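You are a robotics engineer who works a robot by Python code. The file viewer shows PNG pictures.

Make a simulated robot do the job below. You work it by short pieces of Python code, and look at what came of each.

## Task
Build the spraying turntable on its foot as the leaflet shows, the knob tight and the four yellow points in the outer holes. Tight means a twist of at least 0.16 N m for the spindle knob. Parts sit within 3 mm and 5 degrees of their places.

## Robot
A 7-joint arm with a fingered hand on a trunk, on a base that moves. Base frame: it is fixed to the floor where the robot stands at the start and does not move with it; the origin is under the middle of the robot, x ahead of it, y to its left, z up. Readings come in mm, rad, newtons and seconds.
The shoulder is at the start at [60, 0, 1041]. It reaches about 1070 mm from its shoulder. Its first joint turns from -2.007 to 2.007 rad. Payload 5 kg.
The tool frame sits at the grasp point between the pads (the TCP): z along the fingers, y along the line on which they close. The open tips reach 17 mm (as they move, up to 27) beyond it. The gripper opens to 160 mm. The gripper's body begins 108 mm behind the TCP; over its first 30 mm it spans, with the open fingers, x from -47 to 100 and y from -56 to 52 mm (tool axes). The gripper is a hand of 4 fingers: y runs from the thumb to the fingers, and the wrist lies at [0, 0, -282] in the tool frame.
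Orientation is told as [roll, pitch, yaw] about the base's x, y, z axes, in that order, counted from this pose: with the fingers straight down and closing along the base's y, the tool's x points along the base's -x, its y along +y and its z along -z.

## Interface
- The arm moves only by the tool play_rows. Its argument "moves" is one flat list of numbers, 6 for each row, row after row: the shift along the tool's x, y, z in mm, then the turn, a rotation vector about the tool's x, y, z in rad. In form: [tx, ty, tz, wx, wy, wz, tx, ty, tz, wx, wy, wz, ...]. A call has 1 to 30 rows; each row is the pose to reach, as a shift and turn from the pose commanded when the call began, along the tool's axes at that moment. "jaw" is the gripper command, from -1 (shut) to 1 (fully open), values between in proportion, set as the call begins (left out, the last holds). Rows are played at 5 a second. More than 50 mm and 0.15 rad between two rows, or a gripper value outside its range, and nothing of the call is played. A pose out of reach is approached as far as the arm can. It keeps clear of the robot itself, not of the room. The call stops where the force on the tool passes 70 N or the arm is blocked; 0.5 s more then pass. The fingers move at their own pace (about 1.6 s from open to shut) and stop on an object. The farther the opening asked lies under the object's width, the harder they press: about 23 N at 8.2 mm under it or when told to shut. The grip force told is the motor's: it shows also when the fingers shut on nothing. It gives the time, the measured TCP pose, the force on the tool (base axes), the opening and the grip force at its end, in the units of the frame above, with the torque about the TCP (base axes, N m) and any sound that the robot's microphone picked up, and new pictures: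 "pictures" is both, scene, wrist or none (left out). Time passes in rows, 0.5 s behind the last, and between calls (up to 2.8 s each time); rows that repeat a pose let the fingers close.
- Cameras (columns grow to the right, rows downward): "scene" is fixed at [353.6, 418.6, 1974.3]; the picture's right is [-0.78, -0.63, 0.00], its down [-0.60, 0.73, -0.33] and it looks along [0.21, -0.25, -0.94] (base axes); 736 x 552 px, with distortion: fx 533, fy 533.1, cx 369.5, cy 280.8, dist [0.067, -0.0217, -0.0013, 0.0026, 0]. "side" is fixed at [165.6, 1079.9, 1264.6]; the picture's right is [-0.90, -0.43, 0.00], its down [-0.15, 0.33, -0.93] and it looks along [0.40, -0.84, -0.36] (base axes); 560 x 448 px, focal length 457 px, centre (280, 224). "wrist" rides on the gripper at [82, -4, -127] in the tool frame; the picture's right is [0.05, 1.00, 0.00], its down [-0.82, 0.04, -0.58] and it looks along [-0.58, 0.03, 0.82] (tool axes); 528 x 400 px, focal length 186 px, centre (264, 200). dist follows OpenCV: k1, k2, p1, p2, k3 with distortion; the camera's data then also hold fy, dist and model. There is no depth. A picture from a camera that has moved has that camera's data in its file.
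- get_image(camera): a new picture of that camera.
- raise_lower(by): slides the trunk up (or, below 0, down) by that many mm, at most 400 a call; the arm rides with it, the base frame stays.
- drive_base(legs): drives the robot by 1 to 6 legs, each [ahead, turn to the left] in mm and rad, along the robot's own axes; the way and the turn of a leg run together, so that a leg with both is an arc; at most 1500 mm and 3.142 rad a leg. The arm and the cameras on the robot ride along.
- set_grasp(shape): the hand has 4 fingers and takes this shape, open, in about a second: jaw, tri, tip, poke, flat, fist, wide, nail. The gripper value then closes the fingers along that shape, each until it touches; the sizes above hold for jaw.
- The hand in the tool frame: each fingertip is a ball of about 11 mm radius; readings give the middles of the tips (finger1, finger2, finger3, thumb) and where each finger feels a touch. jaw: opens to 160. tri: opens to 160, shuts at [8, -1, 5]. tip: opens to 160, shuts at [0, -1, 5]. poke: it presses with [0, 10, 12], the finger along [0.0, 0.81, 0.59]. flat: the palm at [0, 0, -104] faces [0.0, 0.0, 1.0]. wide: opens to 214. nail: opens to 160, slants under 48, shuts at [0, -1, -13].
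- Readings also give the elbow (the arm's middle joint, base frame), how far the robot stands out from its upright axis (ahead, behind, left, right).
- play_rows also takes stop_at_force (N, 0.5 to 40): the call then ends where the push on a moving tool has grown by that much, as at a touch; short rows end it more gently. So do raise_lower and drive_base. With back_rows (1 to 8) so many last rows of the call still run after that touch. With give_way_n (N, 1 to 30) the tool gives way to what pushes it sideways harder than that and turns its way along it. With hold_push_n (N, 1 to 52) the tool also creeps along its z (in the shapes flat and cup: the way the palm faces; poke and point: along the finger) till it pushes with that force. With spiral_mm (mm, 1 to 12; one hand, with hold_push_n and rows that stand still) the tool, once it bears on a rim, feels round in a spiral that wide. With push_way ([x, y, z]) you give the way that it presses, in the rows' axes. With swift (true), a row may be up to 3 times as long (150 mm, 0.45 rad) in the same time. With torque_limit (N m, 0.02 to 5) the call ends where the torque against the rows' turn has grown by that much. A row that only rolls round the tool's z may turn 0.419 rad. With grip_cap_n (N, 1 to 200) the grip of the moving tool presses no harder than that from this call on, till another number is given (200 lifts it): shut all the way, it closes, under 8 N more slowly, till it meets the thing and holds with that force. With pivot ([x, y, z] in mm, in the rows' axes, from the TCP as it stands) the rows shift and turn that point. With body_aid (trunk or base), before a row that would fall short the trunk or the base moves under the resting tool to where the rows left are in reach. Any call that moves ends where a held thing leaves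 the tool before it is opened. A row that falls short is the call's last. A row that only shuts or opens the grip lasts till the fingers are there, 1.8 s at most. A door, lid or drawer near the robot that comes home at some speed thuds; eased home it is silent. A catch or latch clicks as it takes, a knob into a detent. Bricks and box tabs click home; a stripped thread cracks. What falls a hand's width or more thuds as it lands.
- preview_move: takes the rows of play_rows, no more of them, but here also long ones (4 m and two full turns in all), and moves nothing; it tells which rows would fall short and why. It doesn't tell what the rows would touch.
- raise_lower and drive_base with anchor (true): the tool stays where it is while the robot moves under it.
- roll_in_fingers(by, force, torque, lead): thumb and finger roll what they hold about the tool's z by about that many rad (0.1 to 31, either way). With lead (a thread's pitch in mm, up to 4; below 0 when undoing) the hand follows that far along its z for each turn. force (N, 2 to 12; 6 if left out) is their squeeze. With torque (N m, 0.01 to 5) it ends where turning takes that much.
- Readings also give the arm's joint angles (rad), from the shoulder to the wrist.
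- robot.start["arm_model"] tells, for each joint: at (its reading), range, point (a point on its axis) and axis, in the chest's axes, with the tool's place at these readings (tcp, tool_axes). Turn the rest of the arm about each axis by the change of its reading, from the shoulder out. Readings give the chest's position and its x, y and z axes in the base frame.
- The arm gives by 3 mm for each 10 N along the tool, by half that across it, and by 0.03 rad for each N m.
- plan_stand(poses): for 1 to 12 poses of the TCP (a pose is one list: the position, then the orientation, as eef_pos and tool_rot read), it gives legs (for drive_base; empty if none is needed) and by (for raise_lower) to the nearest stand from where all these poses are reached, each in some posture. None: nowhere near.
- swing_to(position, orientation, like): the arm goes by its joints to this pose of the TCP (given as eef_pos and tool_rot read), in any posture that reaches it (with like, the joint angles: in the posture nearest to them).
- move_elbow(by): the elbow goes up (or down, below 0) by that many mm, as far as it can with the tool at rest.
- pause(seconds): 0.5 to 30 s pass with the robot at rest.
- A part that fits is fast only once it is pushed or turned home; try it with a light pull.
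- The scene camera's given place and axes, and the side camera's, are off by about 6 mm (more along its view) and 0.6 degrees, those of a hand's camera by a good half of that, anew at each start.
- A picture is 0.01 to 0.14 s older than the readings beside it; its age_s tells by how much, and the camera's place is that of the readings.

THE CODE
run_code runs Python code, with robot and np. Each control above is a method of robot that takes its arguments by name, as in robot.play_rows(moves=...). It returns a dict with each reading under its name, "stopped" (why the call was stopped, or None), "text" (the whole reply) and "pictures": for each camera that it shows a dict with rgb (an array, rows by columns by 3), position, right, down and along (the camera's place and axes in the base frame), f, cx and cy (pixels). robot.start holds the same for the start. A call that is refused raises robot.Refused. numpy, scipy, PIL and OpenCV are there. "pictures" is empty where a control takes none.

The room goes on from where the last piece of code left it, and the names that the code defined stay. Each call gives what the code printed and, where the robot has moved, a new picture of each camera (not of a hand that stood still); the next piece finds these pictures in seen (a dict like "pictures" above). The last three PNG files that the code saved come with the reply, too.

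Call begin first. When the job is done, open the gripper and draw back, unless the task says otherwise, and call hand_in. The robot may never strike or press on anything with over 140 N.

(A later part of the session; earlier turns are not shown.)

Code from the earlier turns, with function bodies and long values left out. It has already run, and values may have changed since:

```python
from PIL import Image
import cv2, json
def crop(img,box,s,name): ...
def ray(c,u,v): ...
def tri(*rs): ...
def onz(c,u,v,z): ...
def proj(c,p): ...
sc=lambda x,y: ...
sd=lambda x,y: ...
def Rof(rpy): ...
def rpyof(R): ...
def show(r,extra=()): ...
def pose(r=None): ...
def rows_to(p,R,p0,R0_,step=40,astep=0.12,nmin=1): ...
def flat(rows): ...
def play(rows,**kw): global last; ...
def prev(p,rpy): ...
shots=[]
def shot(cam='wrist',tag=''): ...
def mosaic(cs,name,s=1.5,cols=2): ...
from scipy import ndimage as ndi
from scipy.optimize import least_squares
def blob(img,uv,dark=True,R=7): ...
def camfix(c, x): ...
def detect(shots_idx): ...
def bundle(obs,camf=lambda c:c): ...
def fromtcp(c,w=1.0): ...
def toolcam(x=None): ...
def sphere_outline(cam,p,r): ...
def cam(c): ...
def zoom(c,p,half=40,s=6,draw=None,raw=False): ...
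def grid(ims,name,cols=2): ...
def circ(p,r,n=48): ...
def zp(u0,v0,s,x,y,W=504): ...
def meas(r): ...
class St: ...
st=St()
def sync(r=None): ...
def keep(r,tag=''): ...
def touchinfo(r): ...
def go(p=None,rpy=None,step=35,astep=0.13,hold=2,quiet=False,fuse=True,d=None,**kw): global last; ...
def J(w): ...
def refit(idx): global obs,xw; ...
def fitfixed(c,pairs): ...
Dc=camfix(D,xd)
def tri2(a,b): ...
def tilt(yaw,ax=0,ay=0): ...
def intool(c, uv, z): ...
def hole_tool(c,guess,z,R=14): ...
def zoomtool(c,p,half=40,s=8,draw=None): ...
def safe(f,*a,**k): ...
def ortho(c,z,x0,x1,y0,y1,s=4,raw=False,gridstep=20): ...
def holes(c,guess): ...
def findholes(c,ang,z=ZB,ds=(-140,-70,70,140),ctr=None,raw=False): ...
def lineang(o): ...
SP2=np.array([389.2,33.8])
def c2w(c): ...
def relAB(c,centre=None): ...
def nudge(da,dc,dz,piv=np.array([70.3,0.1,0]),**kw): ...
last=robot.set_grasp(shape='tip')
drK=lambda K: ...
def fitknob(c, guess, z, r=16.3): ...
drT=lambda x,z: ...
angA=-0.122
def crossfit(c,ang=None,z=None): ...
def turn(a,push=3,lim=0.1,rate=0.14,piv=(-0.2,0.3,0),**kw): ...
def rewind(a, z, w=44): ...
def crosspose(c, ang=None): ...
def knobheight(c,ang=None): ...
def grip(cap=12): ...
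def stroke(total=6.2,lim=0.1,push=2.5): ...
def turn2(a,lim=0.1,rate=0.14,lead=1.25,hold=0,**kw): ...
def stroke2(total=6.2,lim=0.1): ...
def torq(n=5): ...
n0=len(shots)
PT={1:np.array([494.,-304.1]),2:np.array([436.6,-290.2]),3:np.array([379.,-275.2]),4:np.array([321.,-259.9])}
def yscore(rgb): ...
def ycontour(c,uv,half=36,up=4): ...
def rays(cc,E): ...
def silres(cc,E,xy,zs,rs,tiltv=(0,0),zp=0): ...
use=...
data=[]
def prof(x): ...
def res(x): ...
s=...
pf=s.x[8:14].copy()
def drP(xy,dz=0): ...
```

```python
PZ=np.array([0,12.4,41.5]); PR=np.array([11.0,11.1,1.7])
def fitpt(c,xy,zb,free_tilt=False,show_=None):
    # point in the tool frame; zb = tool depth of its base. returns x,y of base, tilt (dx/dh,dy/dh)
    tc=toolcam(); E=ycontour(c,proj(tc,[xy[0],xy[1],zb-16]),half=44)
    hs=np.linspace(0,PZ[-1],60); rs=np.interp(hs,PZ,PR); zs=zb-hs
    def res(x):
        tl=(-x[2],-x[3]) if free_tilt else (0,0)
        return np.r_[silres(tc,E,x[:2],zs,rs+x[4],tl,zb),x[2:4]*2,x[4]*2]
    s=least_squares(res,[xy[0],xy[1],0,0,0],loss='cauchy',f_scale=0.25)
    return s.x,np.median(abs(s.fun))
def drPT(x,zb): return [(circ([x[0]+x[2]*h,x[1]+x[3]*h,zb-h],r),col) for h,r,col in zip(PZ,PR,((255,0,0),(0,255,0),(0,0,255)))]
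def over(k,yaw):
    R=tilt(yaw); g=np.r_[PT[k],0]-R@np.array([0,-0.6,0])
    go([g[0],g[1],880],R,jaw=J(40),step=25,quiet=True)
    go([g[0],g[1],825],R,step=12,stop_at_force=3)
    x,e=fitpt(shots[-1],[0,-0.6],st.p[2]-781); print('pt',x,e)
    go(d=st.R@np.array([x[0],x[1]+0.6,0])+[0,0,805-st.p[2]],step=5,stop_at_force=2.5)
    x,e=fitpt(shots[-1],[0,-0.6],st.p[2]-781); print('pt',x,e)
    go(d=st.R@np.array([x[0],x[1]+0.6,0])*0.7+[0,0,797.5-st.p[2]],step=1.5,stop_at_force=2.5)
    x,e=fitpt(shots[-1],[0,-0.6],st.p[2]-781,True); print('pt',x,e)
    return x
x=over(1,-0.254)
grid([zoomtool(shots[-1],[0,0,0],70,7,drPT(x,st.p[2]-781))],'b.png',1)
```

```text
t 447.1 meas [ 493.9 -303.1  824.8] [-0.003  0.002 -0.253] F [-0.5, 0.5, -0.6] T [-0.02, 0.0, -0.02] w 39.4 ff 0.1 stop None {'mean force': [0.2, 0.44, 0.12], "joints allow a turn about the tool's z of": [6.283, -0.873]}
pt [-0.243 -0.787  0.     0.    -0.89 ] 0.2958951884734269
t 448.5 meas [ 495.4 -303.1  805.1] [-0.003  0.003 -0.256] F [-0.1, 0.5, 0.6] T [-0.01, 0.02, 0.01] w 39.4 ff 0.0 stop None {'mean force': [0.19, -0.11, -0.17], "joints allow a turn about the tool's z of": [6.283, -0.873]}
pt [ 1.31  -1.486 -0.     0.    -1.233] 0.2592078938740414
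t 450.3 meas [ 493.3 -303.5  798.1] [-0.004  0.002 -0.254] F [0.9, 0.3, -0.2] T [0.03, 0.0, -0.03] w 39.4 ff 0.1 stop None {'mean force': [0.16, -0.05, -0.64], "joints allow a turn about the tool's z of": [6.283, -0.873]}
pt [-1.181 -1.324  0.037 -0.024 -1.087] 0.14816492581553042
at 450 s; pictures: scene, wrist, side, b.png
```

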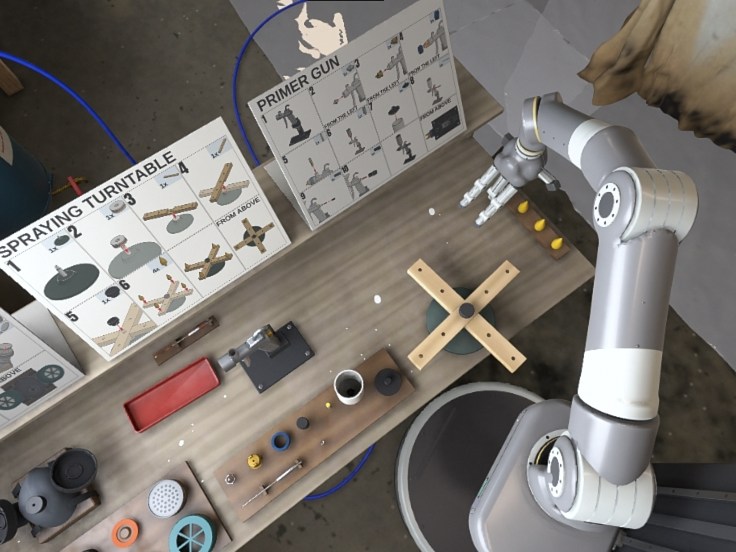

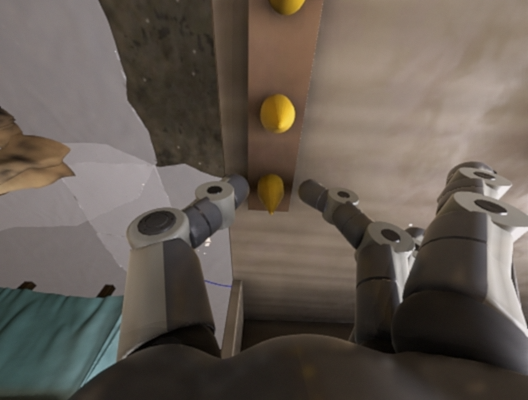

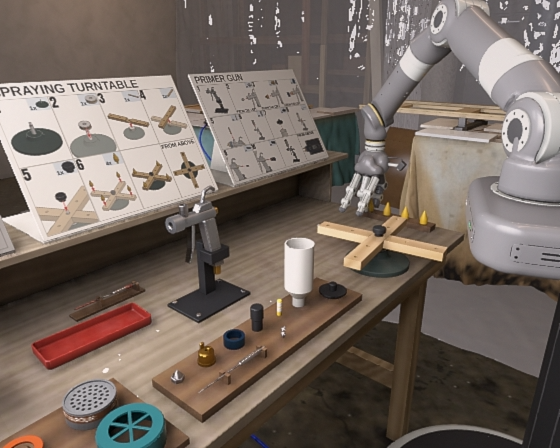

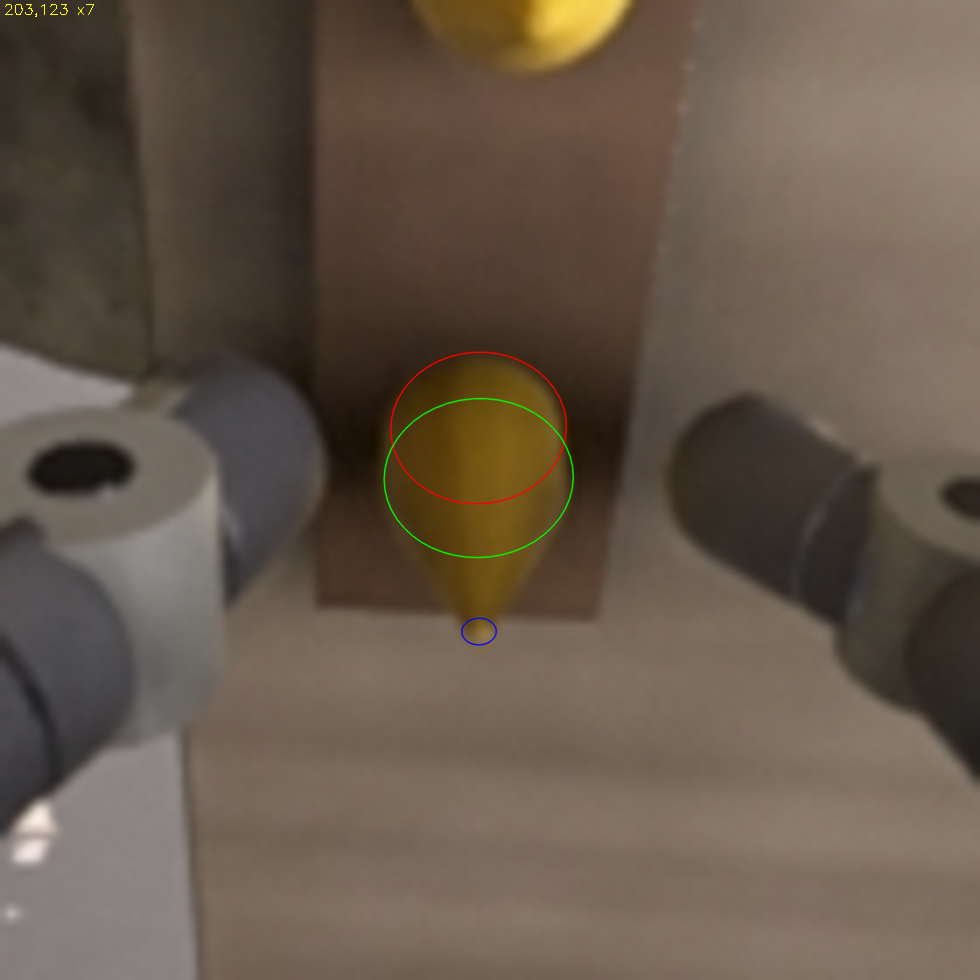

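```python
ycontour0=ycontour
def ycontour(c,uv,half=44,up=4):
    E=ycontour0(c,uv,half,up)
    f=c['rgb'].astype(np.float32); Yc=f[...,1]-f[...,2]
    n=len(E); T=np.roll(E,-2,0)-np.roll(E,2,0); N=np.c_[T[:,1],-T[:,0]]; N/=np.linalg.norm(N,axis=1,keepdims=True)+1e-9
    if np.mean(np.sum(N*(E-E.mean(0)),1))<0: N=-N
    out=[]; ts=np.arange(-3,4.01,0.125)
    for e,nn in zip(E,N):
        q=e+ts[:,None]*nn-0.5; v=ndi.map_coordinates(Yc,[q[:,1],q[:,0]],order=3,prefilter=False)
        gr=-ndi.gaussian_filter1d(v,3,order=1); i=gr.argmax()
        if 0<i<len(ts)-1: out.append(e+ts[i]*nn)
    return np.array(out)
for i in(-3,-2,-1): print(fitpt(shots[i],[0,-0.6],shots[i]['cmd'][0][2]-781),fitpt(shots[i],[0,-0.6],shots[i]['cmd'][0][2]-781,True))
x,e=fitpt(shots[-1],[0,-0.6],st.p[2]-781)
safe(go,d=st.R@np.array([x[0],x[1]+0.6,0])+[0,0,-0.7],jaw=J(30),hold=3,fuse=False)
zb=st.p[2]-781
print(fitpt(shots[-1],[0,-0.6],zb,True))
r=grip(9); print(r['fingertips']); print(fitpt(shots[-1],[0,-0.6],zb,True))
r=safe(go,d=[0,0,8],step=1.2,stop_at_force=6,fuse=False); x,e=fitpt(shots[-1],[0,-0.6],zb,True); print(x,e)
grid([zoomtool(shots[i],[0,0,0],45,8,drPT(x,zb)) for i in(-2,-1)],'b.png',2)
```

```text
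(array([-0.68 , -1.259,  0.   ,  0.   , -0.419]), np.float64(0.3175129891755759)) (array([-1.452, -1.326,  0.104, -0.008,  0.041]), np.float64(0.1612077741155371))
(array([ 0.744, -1.479,  0.   ,  0.   , -0.632]), np.float64(0.18227237827270049)) (array([ 0.249, -1.463,  0.066, -0.015, -0.291]), np.float64(0.120182510899566))
(array([-1.327, -1.883,  0.   ,  0.   , -0.715]), np.float64(0.25272723763232285)) (array([-1.942, -1.769,  0.083, -0.013, -0.283]), np.float64(0.13318509682725654))
t 451.6 meas [ 494.6 -304.8  796.7] [-0.004  0.002 -0.255] F [0.9, -0.1, -1.2] T [-0.02, 0.02, 0.01] w 30.4 ff 0.0 stop None {'mean force': [-0.17, -0.25, -0.01], "joints allow a turn about the tool's z of": [6.283, -0.873]}
(array([-0.634, -0.703,  0.126, -0.017,  0.142]), np.float64(0.14705431112413425))
t 454.1 meas [ 494.6 -305.1  796.6] [-0.004  0.002 -0.255] F [0.3, -0.2, -0.4] T [-0.03, -0.01, -0.01] w 19.0 ff 8.9 stop None {'mean force': [-0.04, -0.16, 0.24], 'touch': [None, [-1.0, 10.6, 6.1], None, [-0.9, -10.7, 4.2]], "joints allow a turn about the tool's z of": [6.283, -0.873]}
[[30.2, 97.6, 2.7], [-0.9, 19.1, 6.4], [-30.3, 94.8, 4.3], [-0.1, -21.0, 3.7]]
(array([-0.383,  0.683,  0.086,  0.006, -0.336]), np.float64(0.2591321565676932))
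t 456.1 meas [ 495.4 -306.1  804.9] [-0.004  0.002 -0.254] F [0.3, -0.2, -0.2] T [-0.01, -0.01, 0.0] w 19.0 ff 9.0 stop None {'mean force': [0.41, 0.16, -0.07], 'touch': [None, [-1.0, 11.5, 5.7], None, [0.0, -11.3, 4.1]], "joints allow a turn about the tool's z of": [6.283, -0.873]}
[ 0.222  0.745  0.05   0.01  -0.851] 0.14655831171219535
at 456 s; pictures: scene, wrist, side, b.png
```

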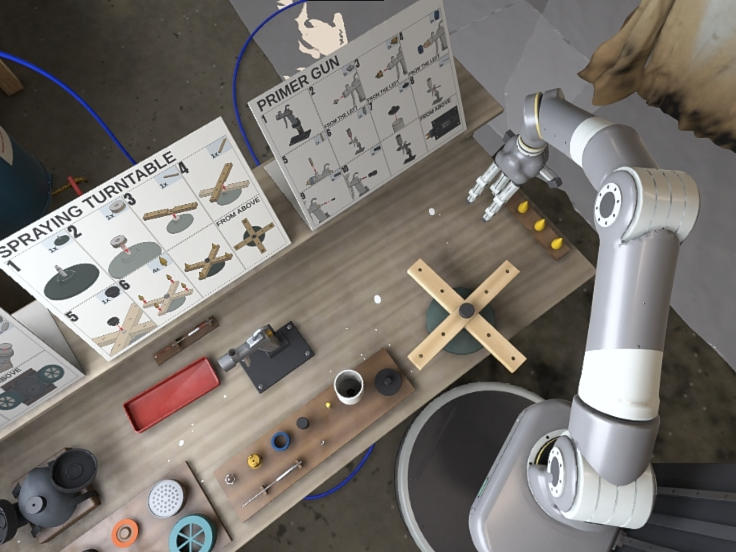

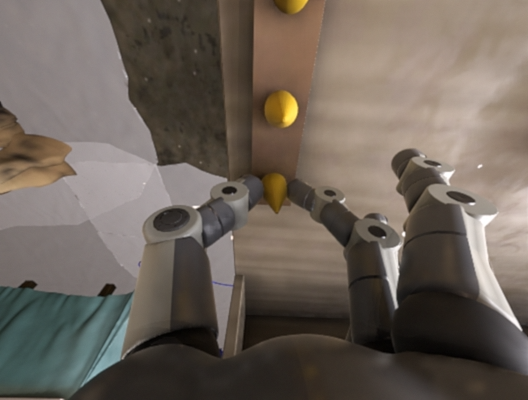

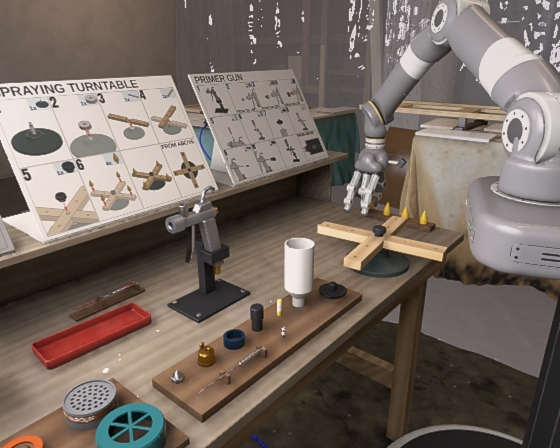

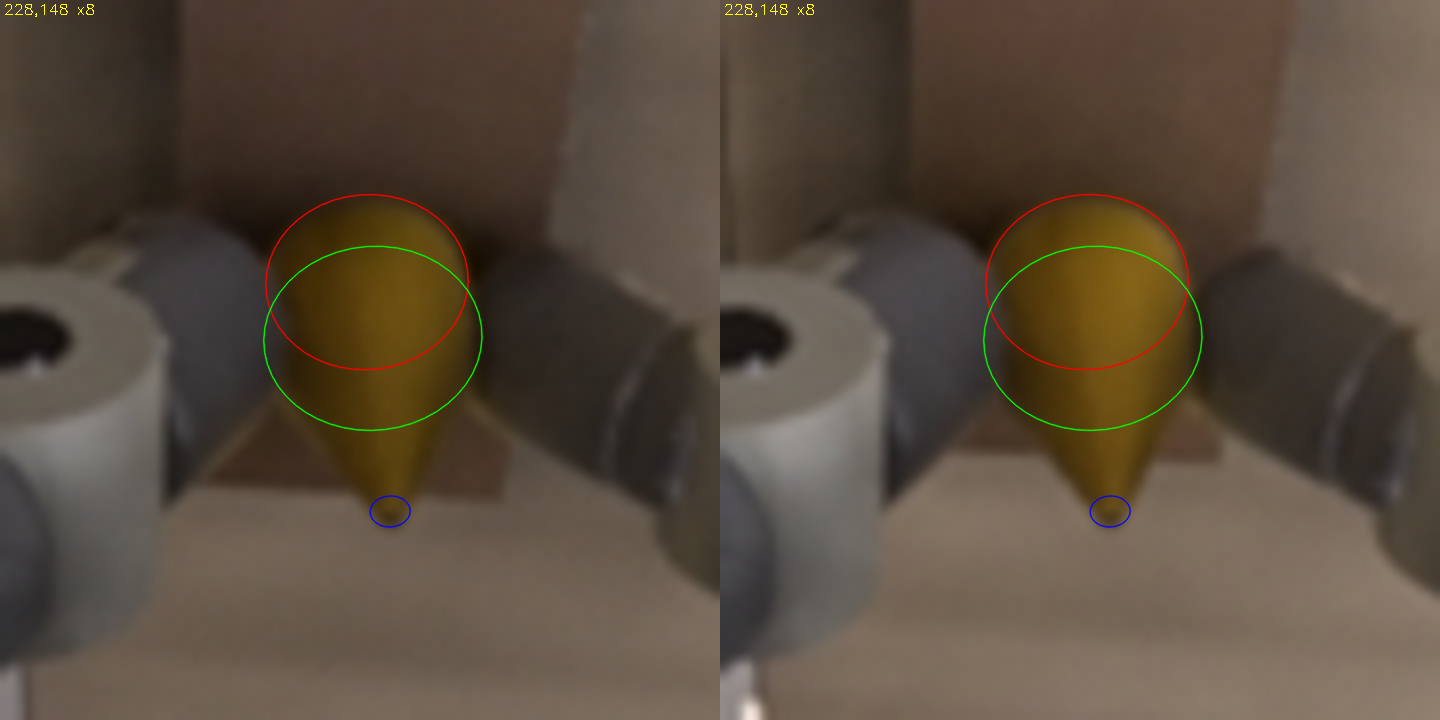

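```python
safe(go,d=[0,0,16],step=2,stop_at_force=5,fuse=False)
go(d=[-15,5,75],step=12)
H=lambda k,ang=None,c=None: (SP2 if c is None else c)+140*np.array([np.cos((angA if ang is None else ang)+k*np.pi/2),np.sin((angA if ang is None else ang)+k*np.pi/2)])
angA=-0.123
R=tilt(-0.123); h0=H(0)
go([h0[0]+22,h0[1]-3,895],R,step=20)
c=shots[-1]; print(crossfit(c)); 
sd_=robot.get_image(camera='side')['pictures']['side']; Dc['rgb']=sd_['rgb']
PZ=np.array([0,12,39.5]); PR=np.array([11,11,1.5])
for i in(-7,-6,-5,-1): print(fitpt(shots[i],[0,0],zb if i>-7 else 17,True))
x,e=fitpt(c,[0,0],zb,True)
grid([zoomtool(c,[0,0,5],45,8,drPT(x,zb)),zoom(Dc,st.p-[0,0,10],30,12,raw=True)],'b.png',2)
```

```text
t 458.3 meas [ 494.8 -306.4  820.2] [-0.004  0.003 -0.255] F [0.2, -0.2, -0.5] T [-0.03, 0.0, 0.0] w 19.0 ff 8.7 stop None {'mean force': [0.19, 0.38, -0.13], 'touch': [None, [-0.6, 10.2, 5.8], None, [-1.6, -11.5, 3.7]], "joints allow a turn about the tool's z of": [6.283, -0.873]}
t 460.2 meas [ 479.3 -300.4  895.3] [-0.005  0.003 -0.255] F [-0.1, -0.2, -0.5] T [0.05, 0.02, 0.01] w 19.0 ff 9.2 stop None {'mean force': [-0.12, -0.08, 0.35], 'touch': [None, [-1.5, 10.4, 5.5], None, [-0.5, -10.8, 3.8]], "joints allow a turn about the tool's z of": [6.283, -0.698]}
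t 464.1 meas [550.   11.7 895.6] [ 0.002  0.005 -0.124] F [0.4, 0.2, -0.6] T [0.02, -0.01, 0.02] w 18.9 ff 9.4 stop None {'mean force': [-0.19, 0.92, -0.11], 'touch': [None, [-1.1, 10.8, 6.1], None, [-0.6, -11.1, 3.9]], "joints allow a turn about the tool's z of": [6.283, -1.396]}
{'ang': -0.1265, 's': np.float64(1.0104), 'c': array([388.5 ,  33.63]), 'n': 2, 'e': np.float64(0.0)}
(array([-2.194, -1.732,  0.035, -0.009, -0.231]), np.float64(0.11947307495001347))
(array([-0.703, -0.711,  0.088, -0.013,  0.206]), np.float64(0.13960584304348167))
(array([-0.548,  0.656,  0.052,  0.014, -0.198]), np.float64(0.23393537075884607))
(array([-0.103,  0.95 , -0.027,  0.014, -1.264]), np.float64(0.10092040972183325))
at 464 s; pictures: scene, wrist, side, b.png
```

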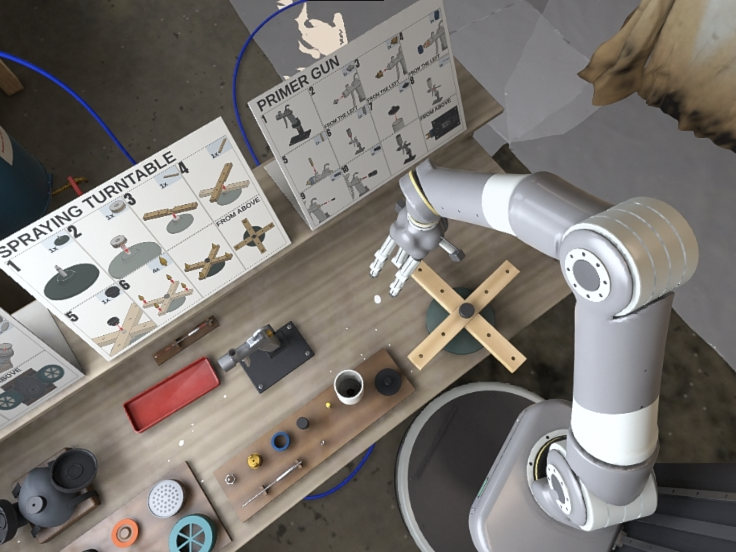

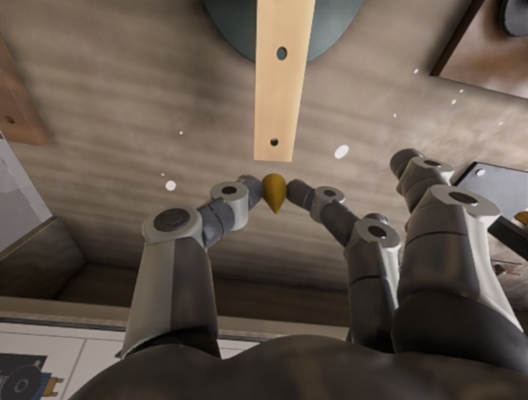

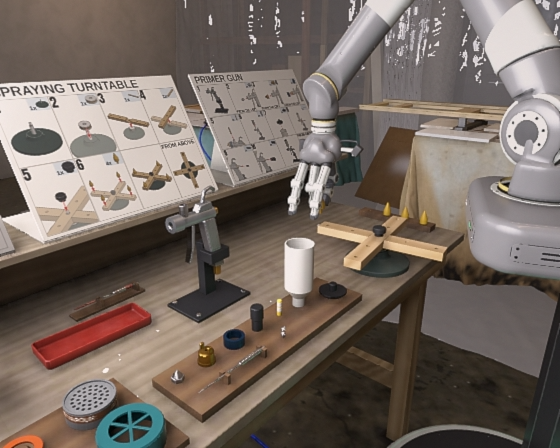

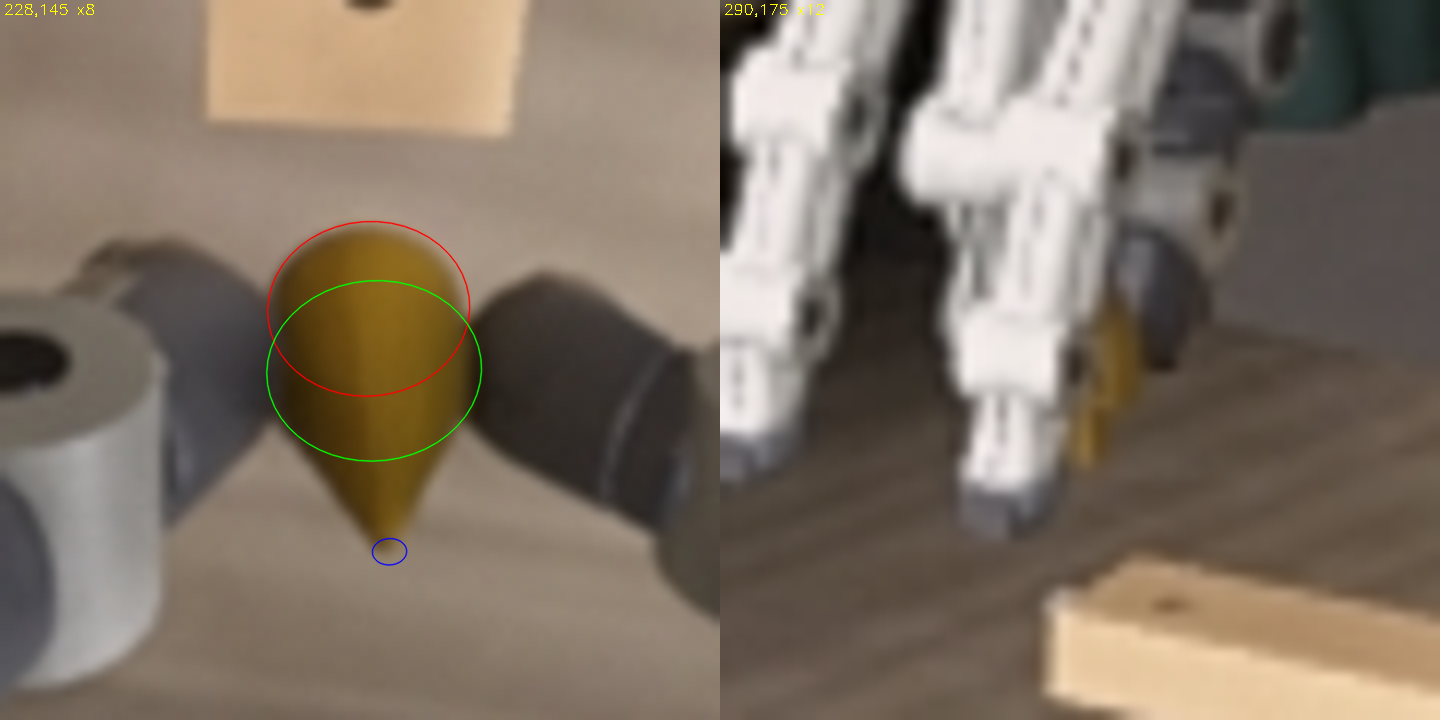

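```python
ZB=834.7
def target(c,k):
    # outer hole k in world (consistent with this shot's camera pose), from visible holes on that arm
    a=angA+k*np.pi/2; o=findholes(c,a,ZB,ds=(70,140),ctr=SP2); return o,a
def servo(k,pegT,z,use_outer=True,**kw):
    c=shots[-1]; o,a=target(c,k); p,R=c2w(c); u=np.array([np.cos(a),np.sin(a)])
    ests=[]
    if 140 in o and use_outer: ests.append(o[140])
    if 70 in o: ests.append(o[70]+70*u)
    h=np.mean(ests,0)
    pg=p+R@pegT; e=h-pg[:2]
    print('  holes',{d:v.round(2) for d,v in o.items()},'est',np.round(ests,2).tolist(),'peg',pg.round(2),'err',e.round(2))
    return e
pegT=np.array([-0.5,0.5,30.])
e=servo(0,pegT,0)
go(d=np.r_[e,0],step=8)
e=servo(0,pegT,0)
go(d=np.r_[e,872-st.p[2]],step=5,stop_at_force=2.5)
e=servo(0,pegT,0,False)
crop(shots[-1]['rgb'],(190,30,360,240),5,'a.png')
```

```text
holes {70: array([458.7 ,  24.65]), 140: array([528.6 ,  15.76])} est [[528.6, 15.76], [528.17, 16.06]] peg [550.46  12.38 865.66] err [-22.08   3.53]
t 465.2 meas [527.4  16.9 894.1] [-0.002 -0.002 -0.124] F [-0.4, -1.5, 0.6] T [0.01, 0.03, -0.02] w 18.9 ff 9.1 stop None {'mean force': [-0.59, -0.29, -0.2], 'touch': [None, [-1.5, 10.7, 6.0], None, [-1.0, -10.9, 3.7]], "joints allow a turn about the tool's z of": [6.283, -1.571]}
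  holes {70: array([458.04,  24.78]), 140: array([527.15,  15.96])} est [[527.15, 15.96], [527.51, 16.19]] peg [528.1   17.46 864.15] err [-0.77 -1.39]
t 466.8 meas [528.3  15.4 870.9] [-0.003 -0.001 -0.125] F [-0.1, 0.6, 0.0] T [0.01, 0.01, 0.02] w 18.9 ff 8.7 stop None {'mean force': [0.08, 0.06, -0.12], 'touch': [None, [-1.6, 11.7, 6.4], None, [-0.7, -10.9, 4.4]], "joints allow a turn about the tool's z of": [6.283, -1.571]}
  holes {70: array([457.92,  24.7 ])} est [[527.39, 16.11]] peg [528.78  15.68 840.78] err [-1.39  0.44]
at 467 s; pictures: scene, wrist, side, a.png
```

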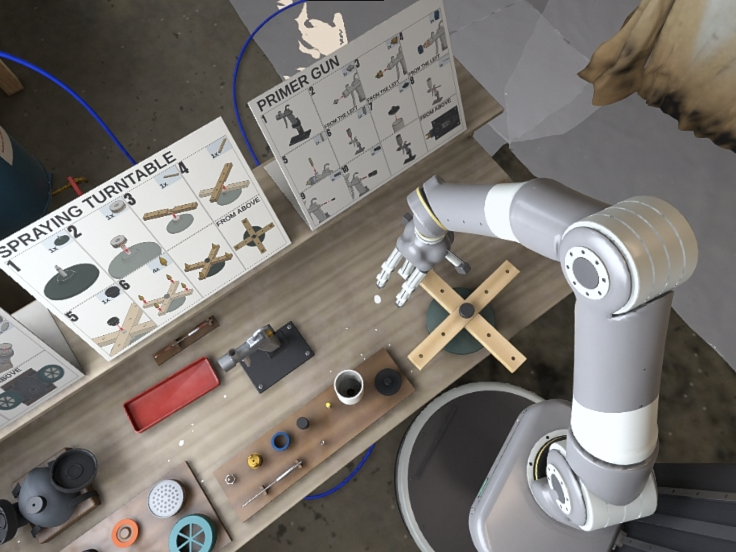

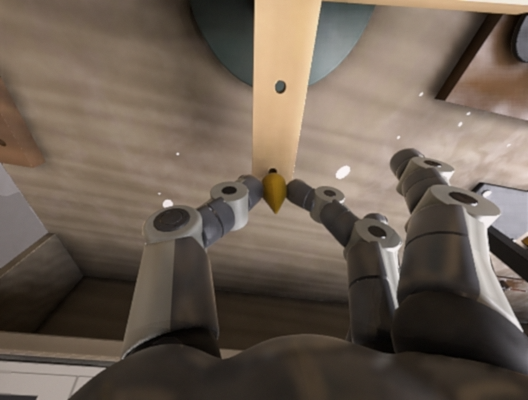

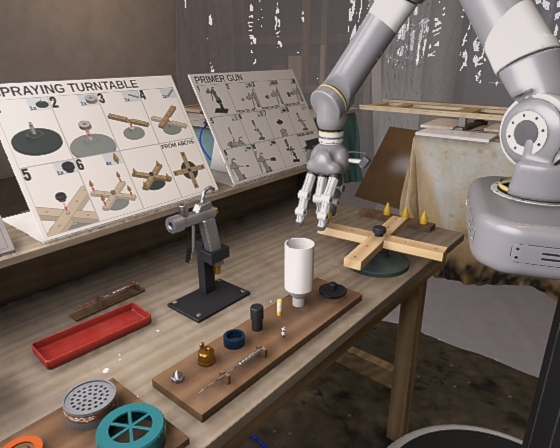

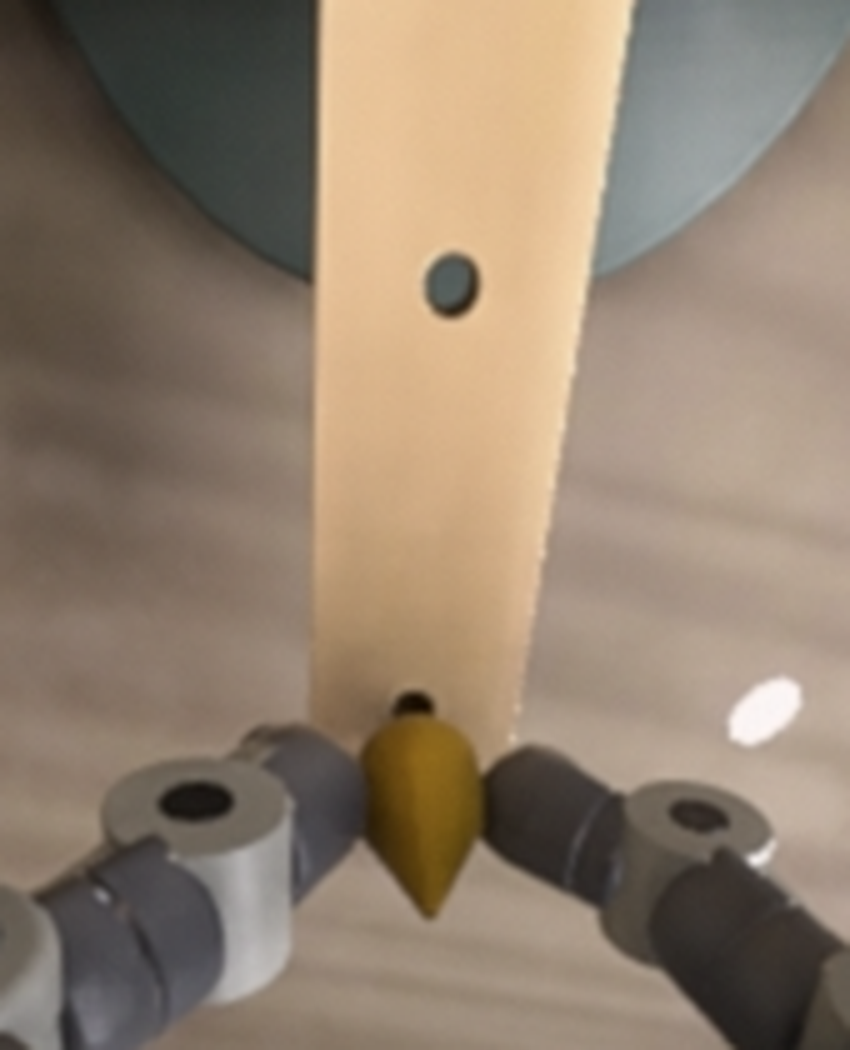

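```python
go(d=np.r_[e,-3.5],step=2,fuse=False,stop_at_force=2.5)
e=servo(0,pegT,0,False)
go(d=np.r_[e*0.8,0],hold=1,fuse=False)
r=go(d=[0,0,-10],step=0.6,hold=1,fuse=False,stop_at_force=2.2)
e=servo(0,pegT,0,False)
x,_=fitpt(shots[-1],[0,0],zb,True); print(x)
crop(shots[-1]['rgb'],(190,30,360,240),5,'a.png')
```

```text
t 467.8 meas [526.4  15.8 869. ] [-0.002 -0.002 -0.124] F [0.5, -0.2, 0.2] T [-0.02, -0.01, 0.04] w 18.9 ff 9.0 stop None {'mean force': [0.06, 0.08, 0.13], 'touch': [None, [-1.4, 10.6, 6.0], None, [-1.1, -11.7, 3.9]], "joints allow a turn about the tool's z of": [6.283, -1.571]}
  holes {70: array([458.16,  24.25])} est [[527.63, 15.66]] peg [526.92  16.   839.17] err [ 0.71 -0.35]
t 468.3 meas [526.4  15.8 869.1] [-0.002 -0.002 -0.124] F [0.3, -0.1, -0.1] T [0.02, 0.03, 0.03] w 18.9 ff 8.6 stop None {'touch': [None, [-0.8, 10.5, 5.9], None, [-1.1, -11.1, 3.9]], "joints allow a turn about the tool's z of": [6.283, -1.571]}
t 472.1 meas [527.3  15.4 858.2] [-0.001 -0.001 -0.125] F [-0.3, -0.3, 0.4] T [0.02, -0.01, 0.01] w 18.9 ff 8.9 stop None {'touch': [None, [-0.8, 10.9, 6.2], None, [-0.9, -10.5, 4.5]], "joints allow a turn about the tool's z of": [6.283, -1.571]}
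  holes {70: array([458.76,  25.17])} est [[528.23, 16.58]] peg [527.78  15.94 828.36] err [0.44 0.64]
[ 0.181  1.061 -0.044  0.002 -1.278]
at 472 s; pictures: scene, wrist, side, a.png
```

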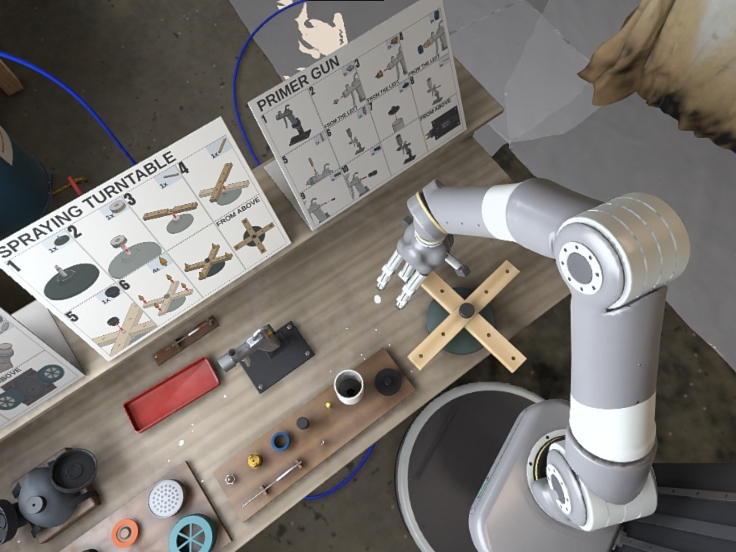

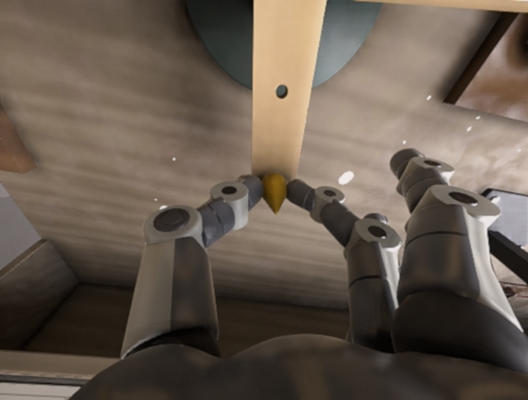

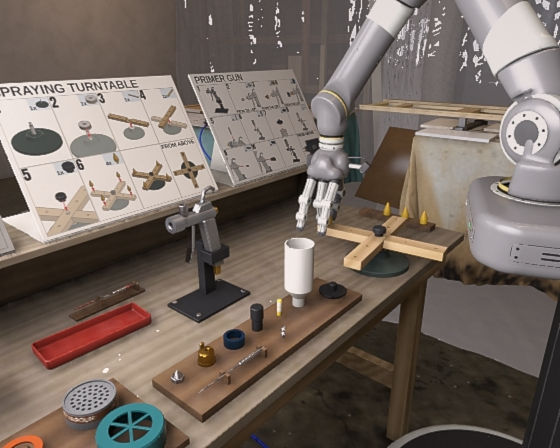

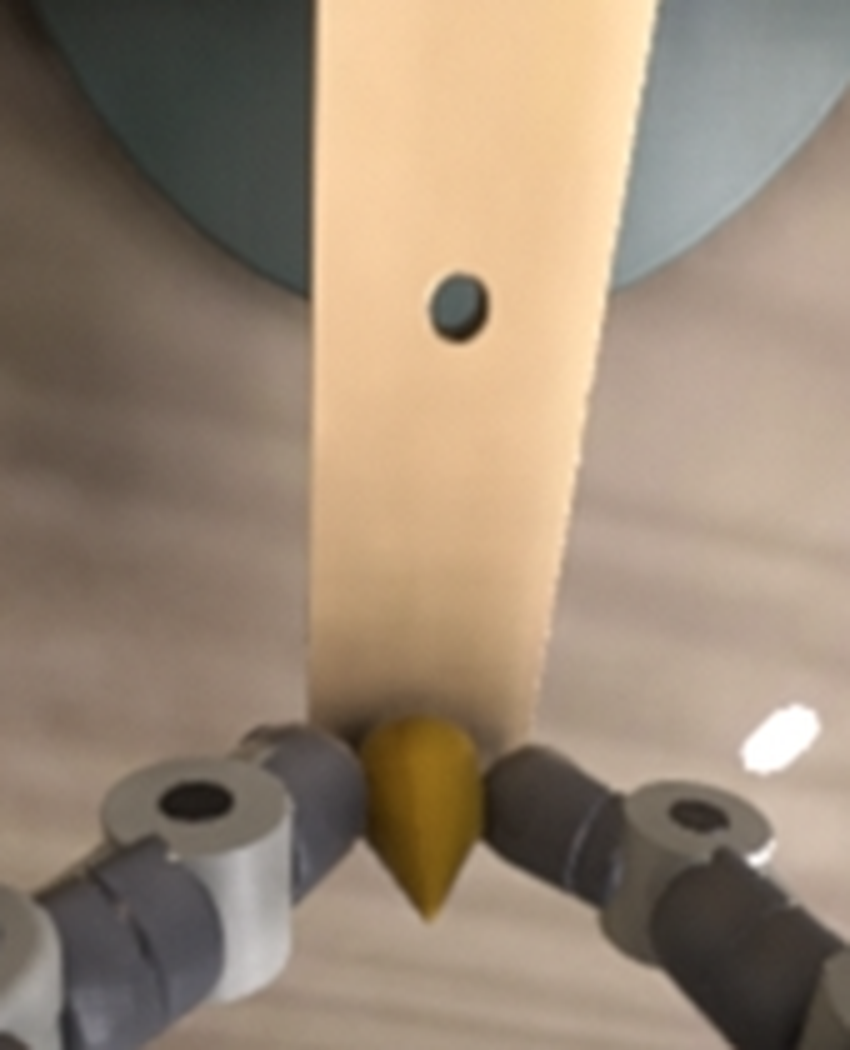

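```python
r=go(d=[0,0.2,-13],step=0.6,hold=0,fuse=False,stop_at_force=4)
print(r['text'])
e=servo(0,pegT,0,False)
x,_=fitpt(shots[-1],[0,0],zb,True); print(x)
crop(shots[-1]['rgb'],(190,30,360,240),5,'a.png')
```

```text
t 476.7 meas [527.   16.1 846.4] [-0.002 -0.002 -0.125] F [-0.2, -0.5, 2.6] T [0.05, 0.01, 0.03] w 19.0 ff 9.0 stop None {'touch': [None, [-0.4, 11.7, 7.1], None, [-0.9, -10.4, 4.3]], "joints allow a turn about the tool's z of": [6.283, -1.571]}
time_s: 476.7
eef_pos: [526.6, 16.4, 846.6]
tool_rot: [-0.001, -0.001, -0.126]
contact_force: [-0.2, -0.5, 2.6]
torque: [0.05, 0.01, 0.03]
grip_width: 19.0
finger_force: 9.0
shape: tip
fingertips: [[30.2, 95.1, 4.4], [-0.9, 19.1, 6.4], [-30.3, 94.8, 4.3], [-0.1, -21.0, 3.7]]
touch: [-, [-0.4, 11.7, 7.1], -, [-0.9, -10.4, 4.3]]
joint angles: [0.75, 0.593, 0.244, 2.014, -0.426, 0.649, -1.82]
elbow: [291.0, 74.8, 1438.5]
joints allow a turn about the tool's z of: [6.283, -1.571]
trunk travel left (down, up): [-750.0, 240.0]
robot x, y, heading: [25.5, 207.0, 0.123]
stands out: [540.0, 302.0, 345.0, 345.0]
chest position: [26.6, 209.0, 1140.9]
chest axes: [[0.993, 0.1182, 0.0], [-0.1182, 0.993, 0.0], [0.0, 0.0, 1.0]]
  holes {70: array([458.75,  24.76])} est [[528.22, 16.17]] peg [527.63  16.44 816.43] err [ 0.59 -0.27]
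[-0.301  1.437 -0.047  0.011 -1.4  ]
at 477 s; pictures: scene, wrist, side, a.png
```

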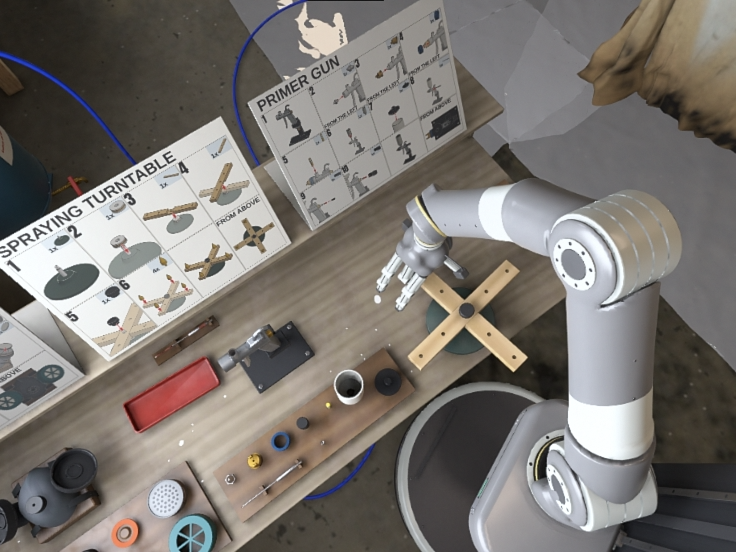

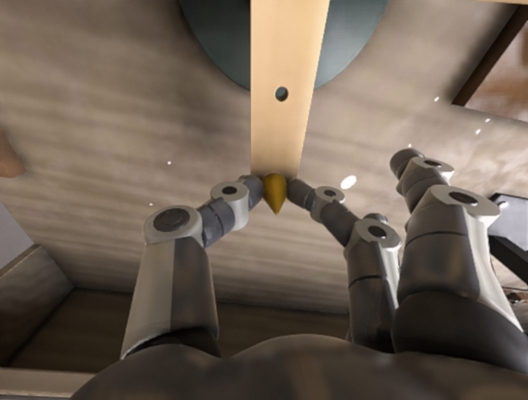

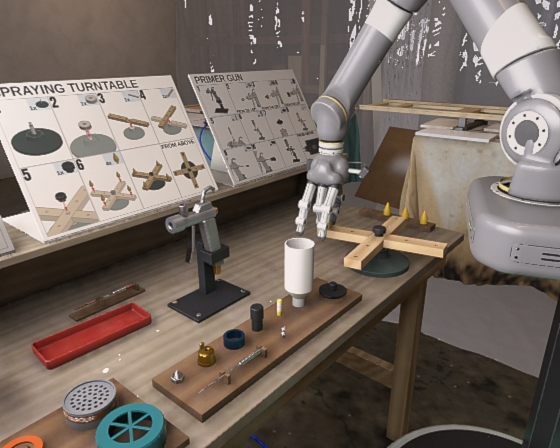

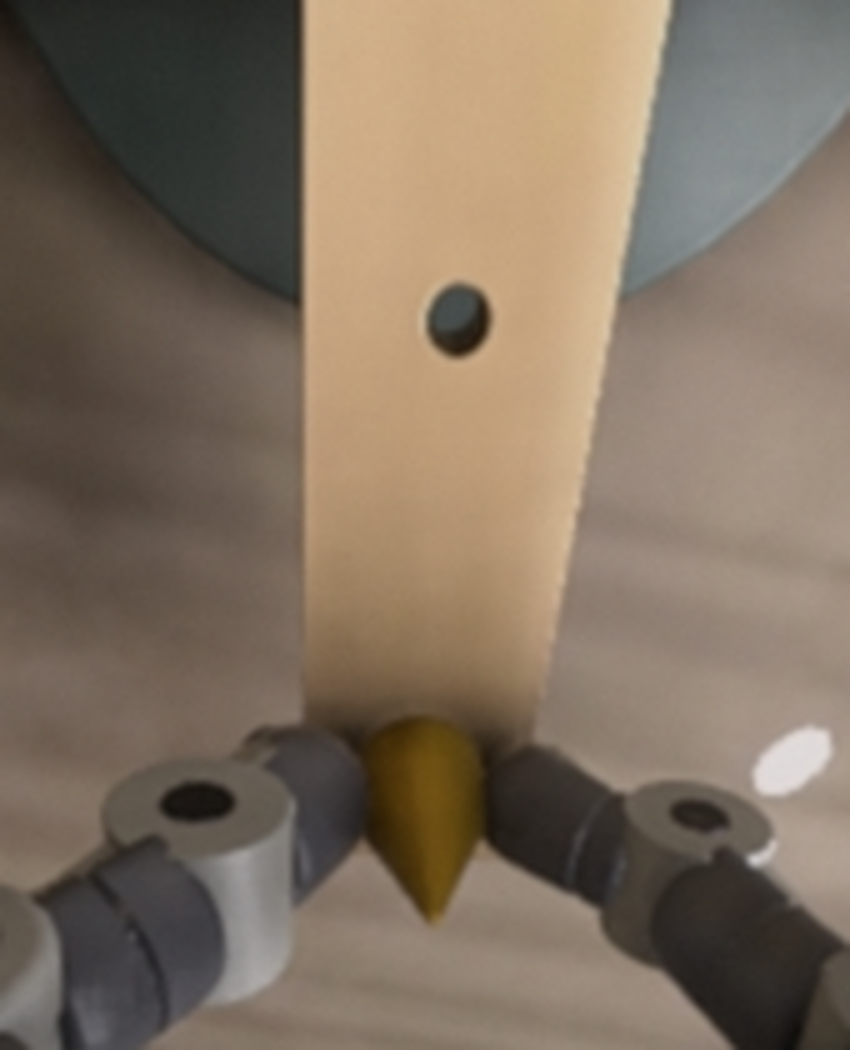

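```python
r=go(d=[0,0,3.5],step=0.7,hold=3,fuse=False)
x,_=fitpt(shots[-1],[0,0],zb,True); print(x)
safe(go,d=[0,0,0.5],jaw=J(27),hold=4,fuse=False)
safe(go,d=[0,0,0],jaw=J(42),hold=3,fuse=False)
x,_=fitpt(shots[-1],[0,0],zb,True); print(x)
go(d=[0,0,50],step=8,stop_at_force=3)
n1=len(shots)
go([500,-50,905],tilt(-0.123),step=20)
go([500,-30,900],tilt(-1.0),step=20)
grid([zoom(shots[i],np.r_[H(0),850],40,8,drP(H(0),ZB-781)) for i in(-3,-2,-1)]+[zoom(dict(Dc,rgb=robot.get_image(camera='side')['pictures']['side']['rgb']),np.r_[H(0),850],20,16,drP(H(0),ZB-781),raw=True)],'b.png',2)
```

```text
t 478.4 meas [525.8  15.9 849.2] [-0.002 -0.001 -0.125] F [-0.8, 0.4, 0.0] T [0.04, 0.02, 0.01] w 19.0 ff 8.8 stop None {'mean force': [0.14, -0.08, 0.25], 'touch': [None, [-0.8, 11.4, 6.2], None, [-1.2, -10.9, 4.3]], "joints allow a turn about the tool's z of": [6.283, -1.571]}
[ 0.081  1.593 -0.063  0.01  -1.615]
t 480.2 meas [525.9  15.9 849.1] [-0.002 -0.002 -0.125] F [-0.8, 0.3, 0.7] T [0.0, 0.01, -0.03] w 24.8 ff 0.1 stop None {'mean force': [0.04, 0.26, 0.23], "joints allow a turn about the tool's z of": [6.283, -1.571]}
t 481.7 meas [526.6  15.3 849.8] [-0.002 -0.002 -0.125] F [0.3, -0.1, 0.0] T [0.03, 0.02, -0.01] w 41.9 ff 0.1 stop None {'mean force': [0.04, -0.01, -0.06], "joints allow a turn about the tool's z of": [6.283, -1.571]}
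[-1.877  1.106  0.042 -0.012 -0.256]
t 484.2 meas [526.2  15.9 898.6] [-0.003 -0.001 -0.124] F [0.9, -0.1, 0.2] T [0.01, 0.03, -0.02] w 41.9 ff 0.1 stop None {'mean force': [-0.27, 0.03, -0.13], "joints allow a turn about the tool's z of": [6.283, -1.571]}
t 485.6 meas [501.4 -50.3 905.3] [-0.001 -0.002 -0.124] F [-0.1, 0.4, 0.5] T [0.02, 0.0, -0.01] w 42.0 ff 0.0 stop None {'mean force': [-0.16, -0.32, 0.0], "joints allow a turn about the tool's z of": [6.283, -1.396]}
t 487.5 meas [500.1 -31.  899.9] [-0.    -0.001 -1.   ] F [0.7, -0.3, 0.0] T [0.02, -0.01, -0.03] w 42.0 ff 0.1 stop None {'mean force': [-0.06, -0.07, 0.48], "joints allow a turn about the tool's z of": [6.283, -2.269]}
at 488 s; pictures: scene, wrist, side, b.png
```

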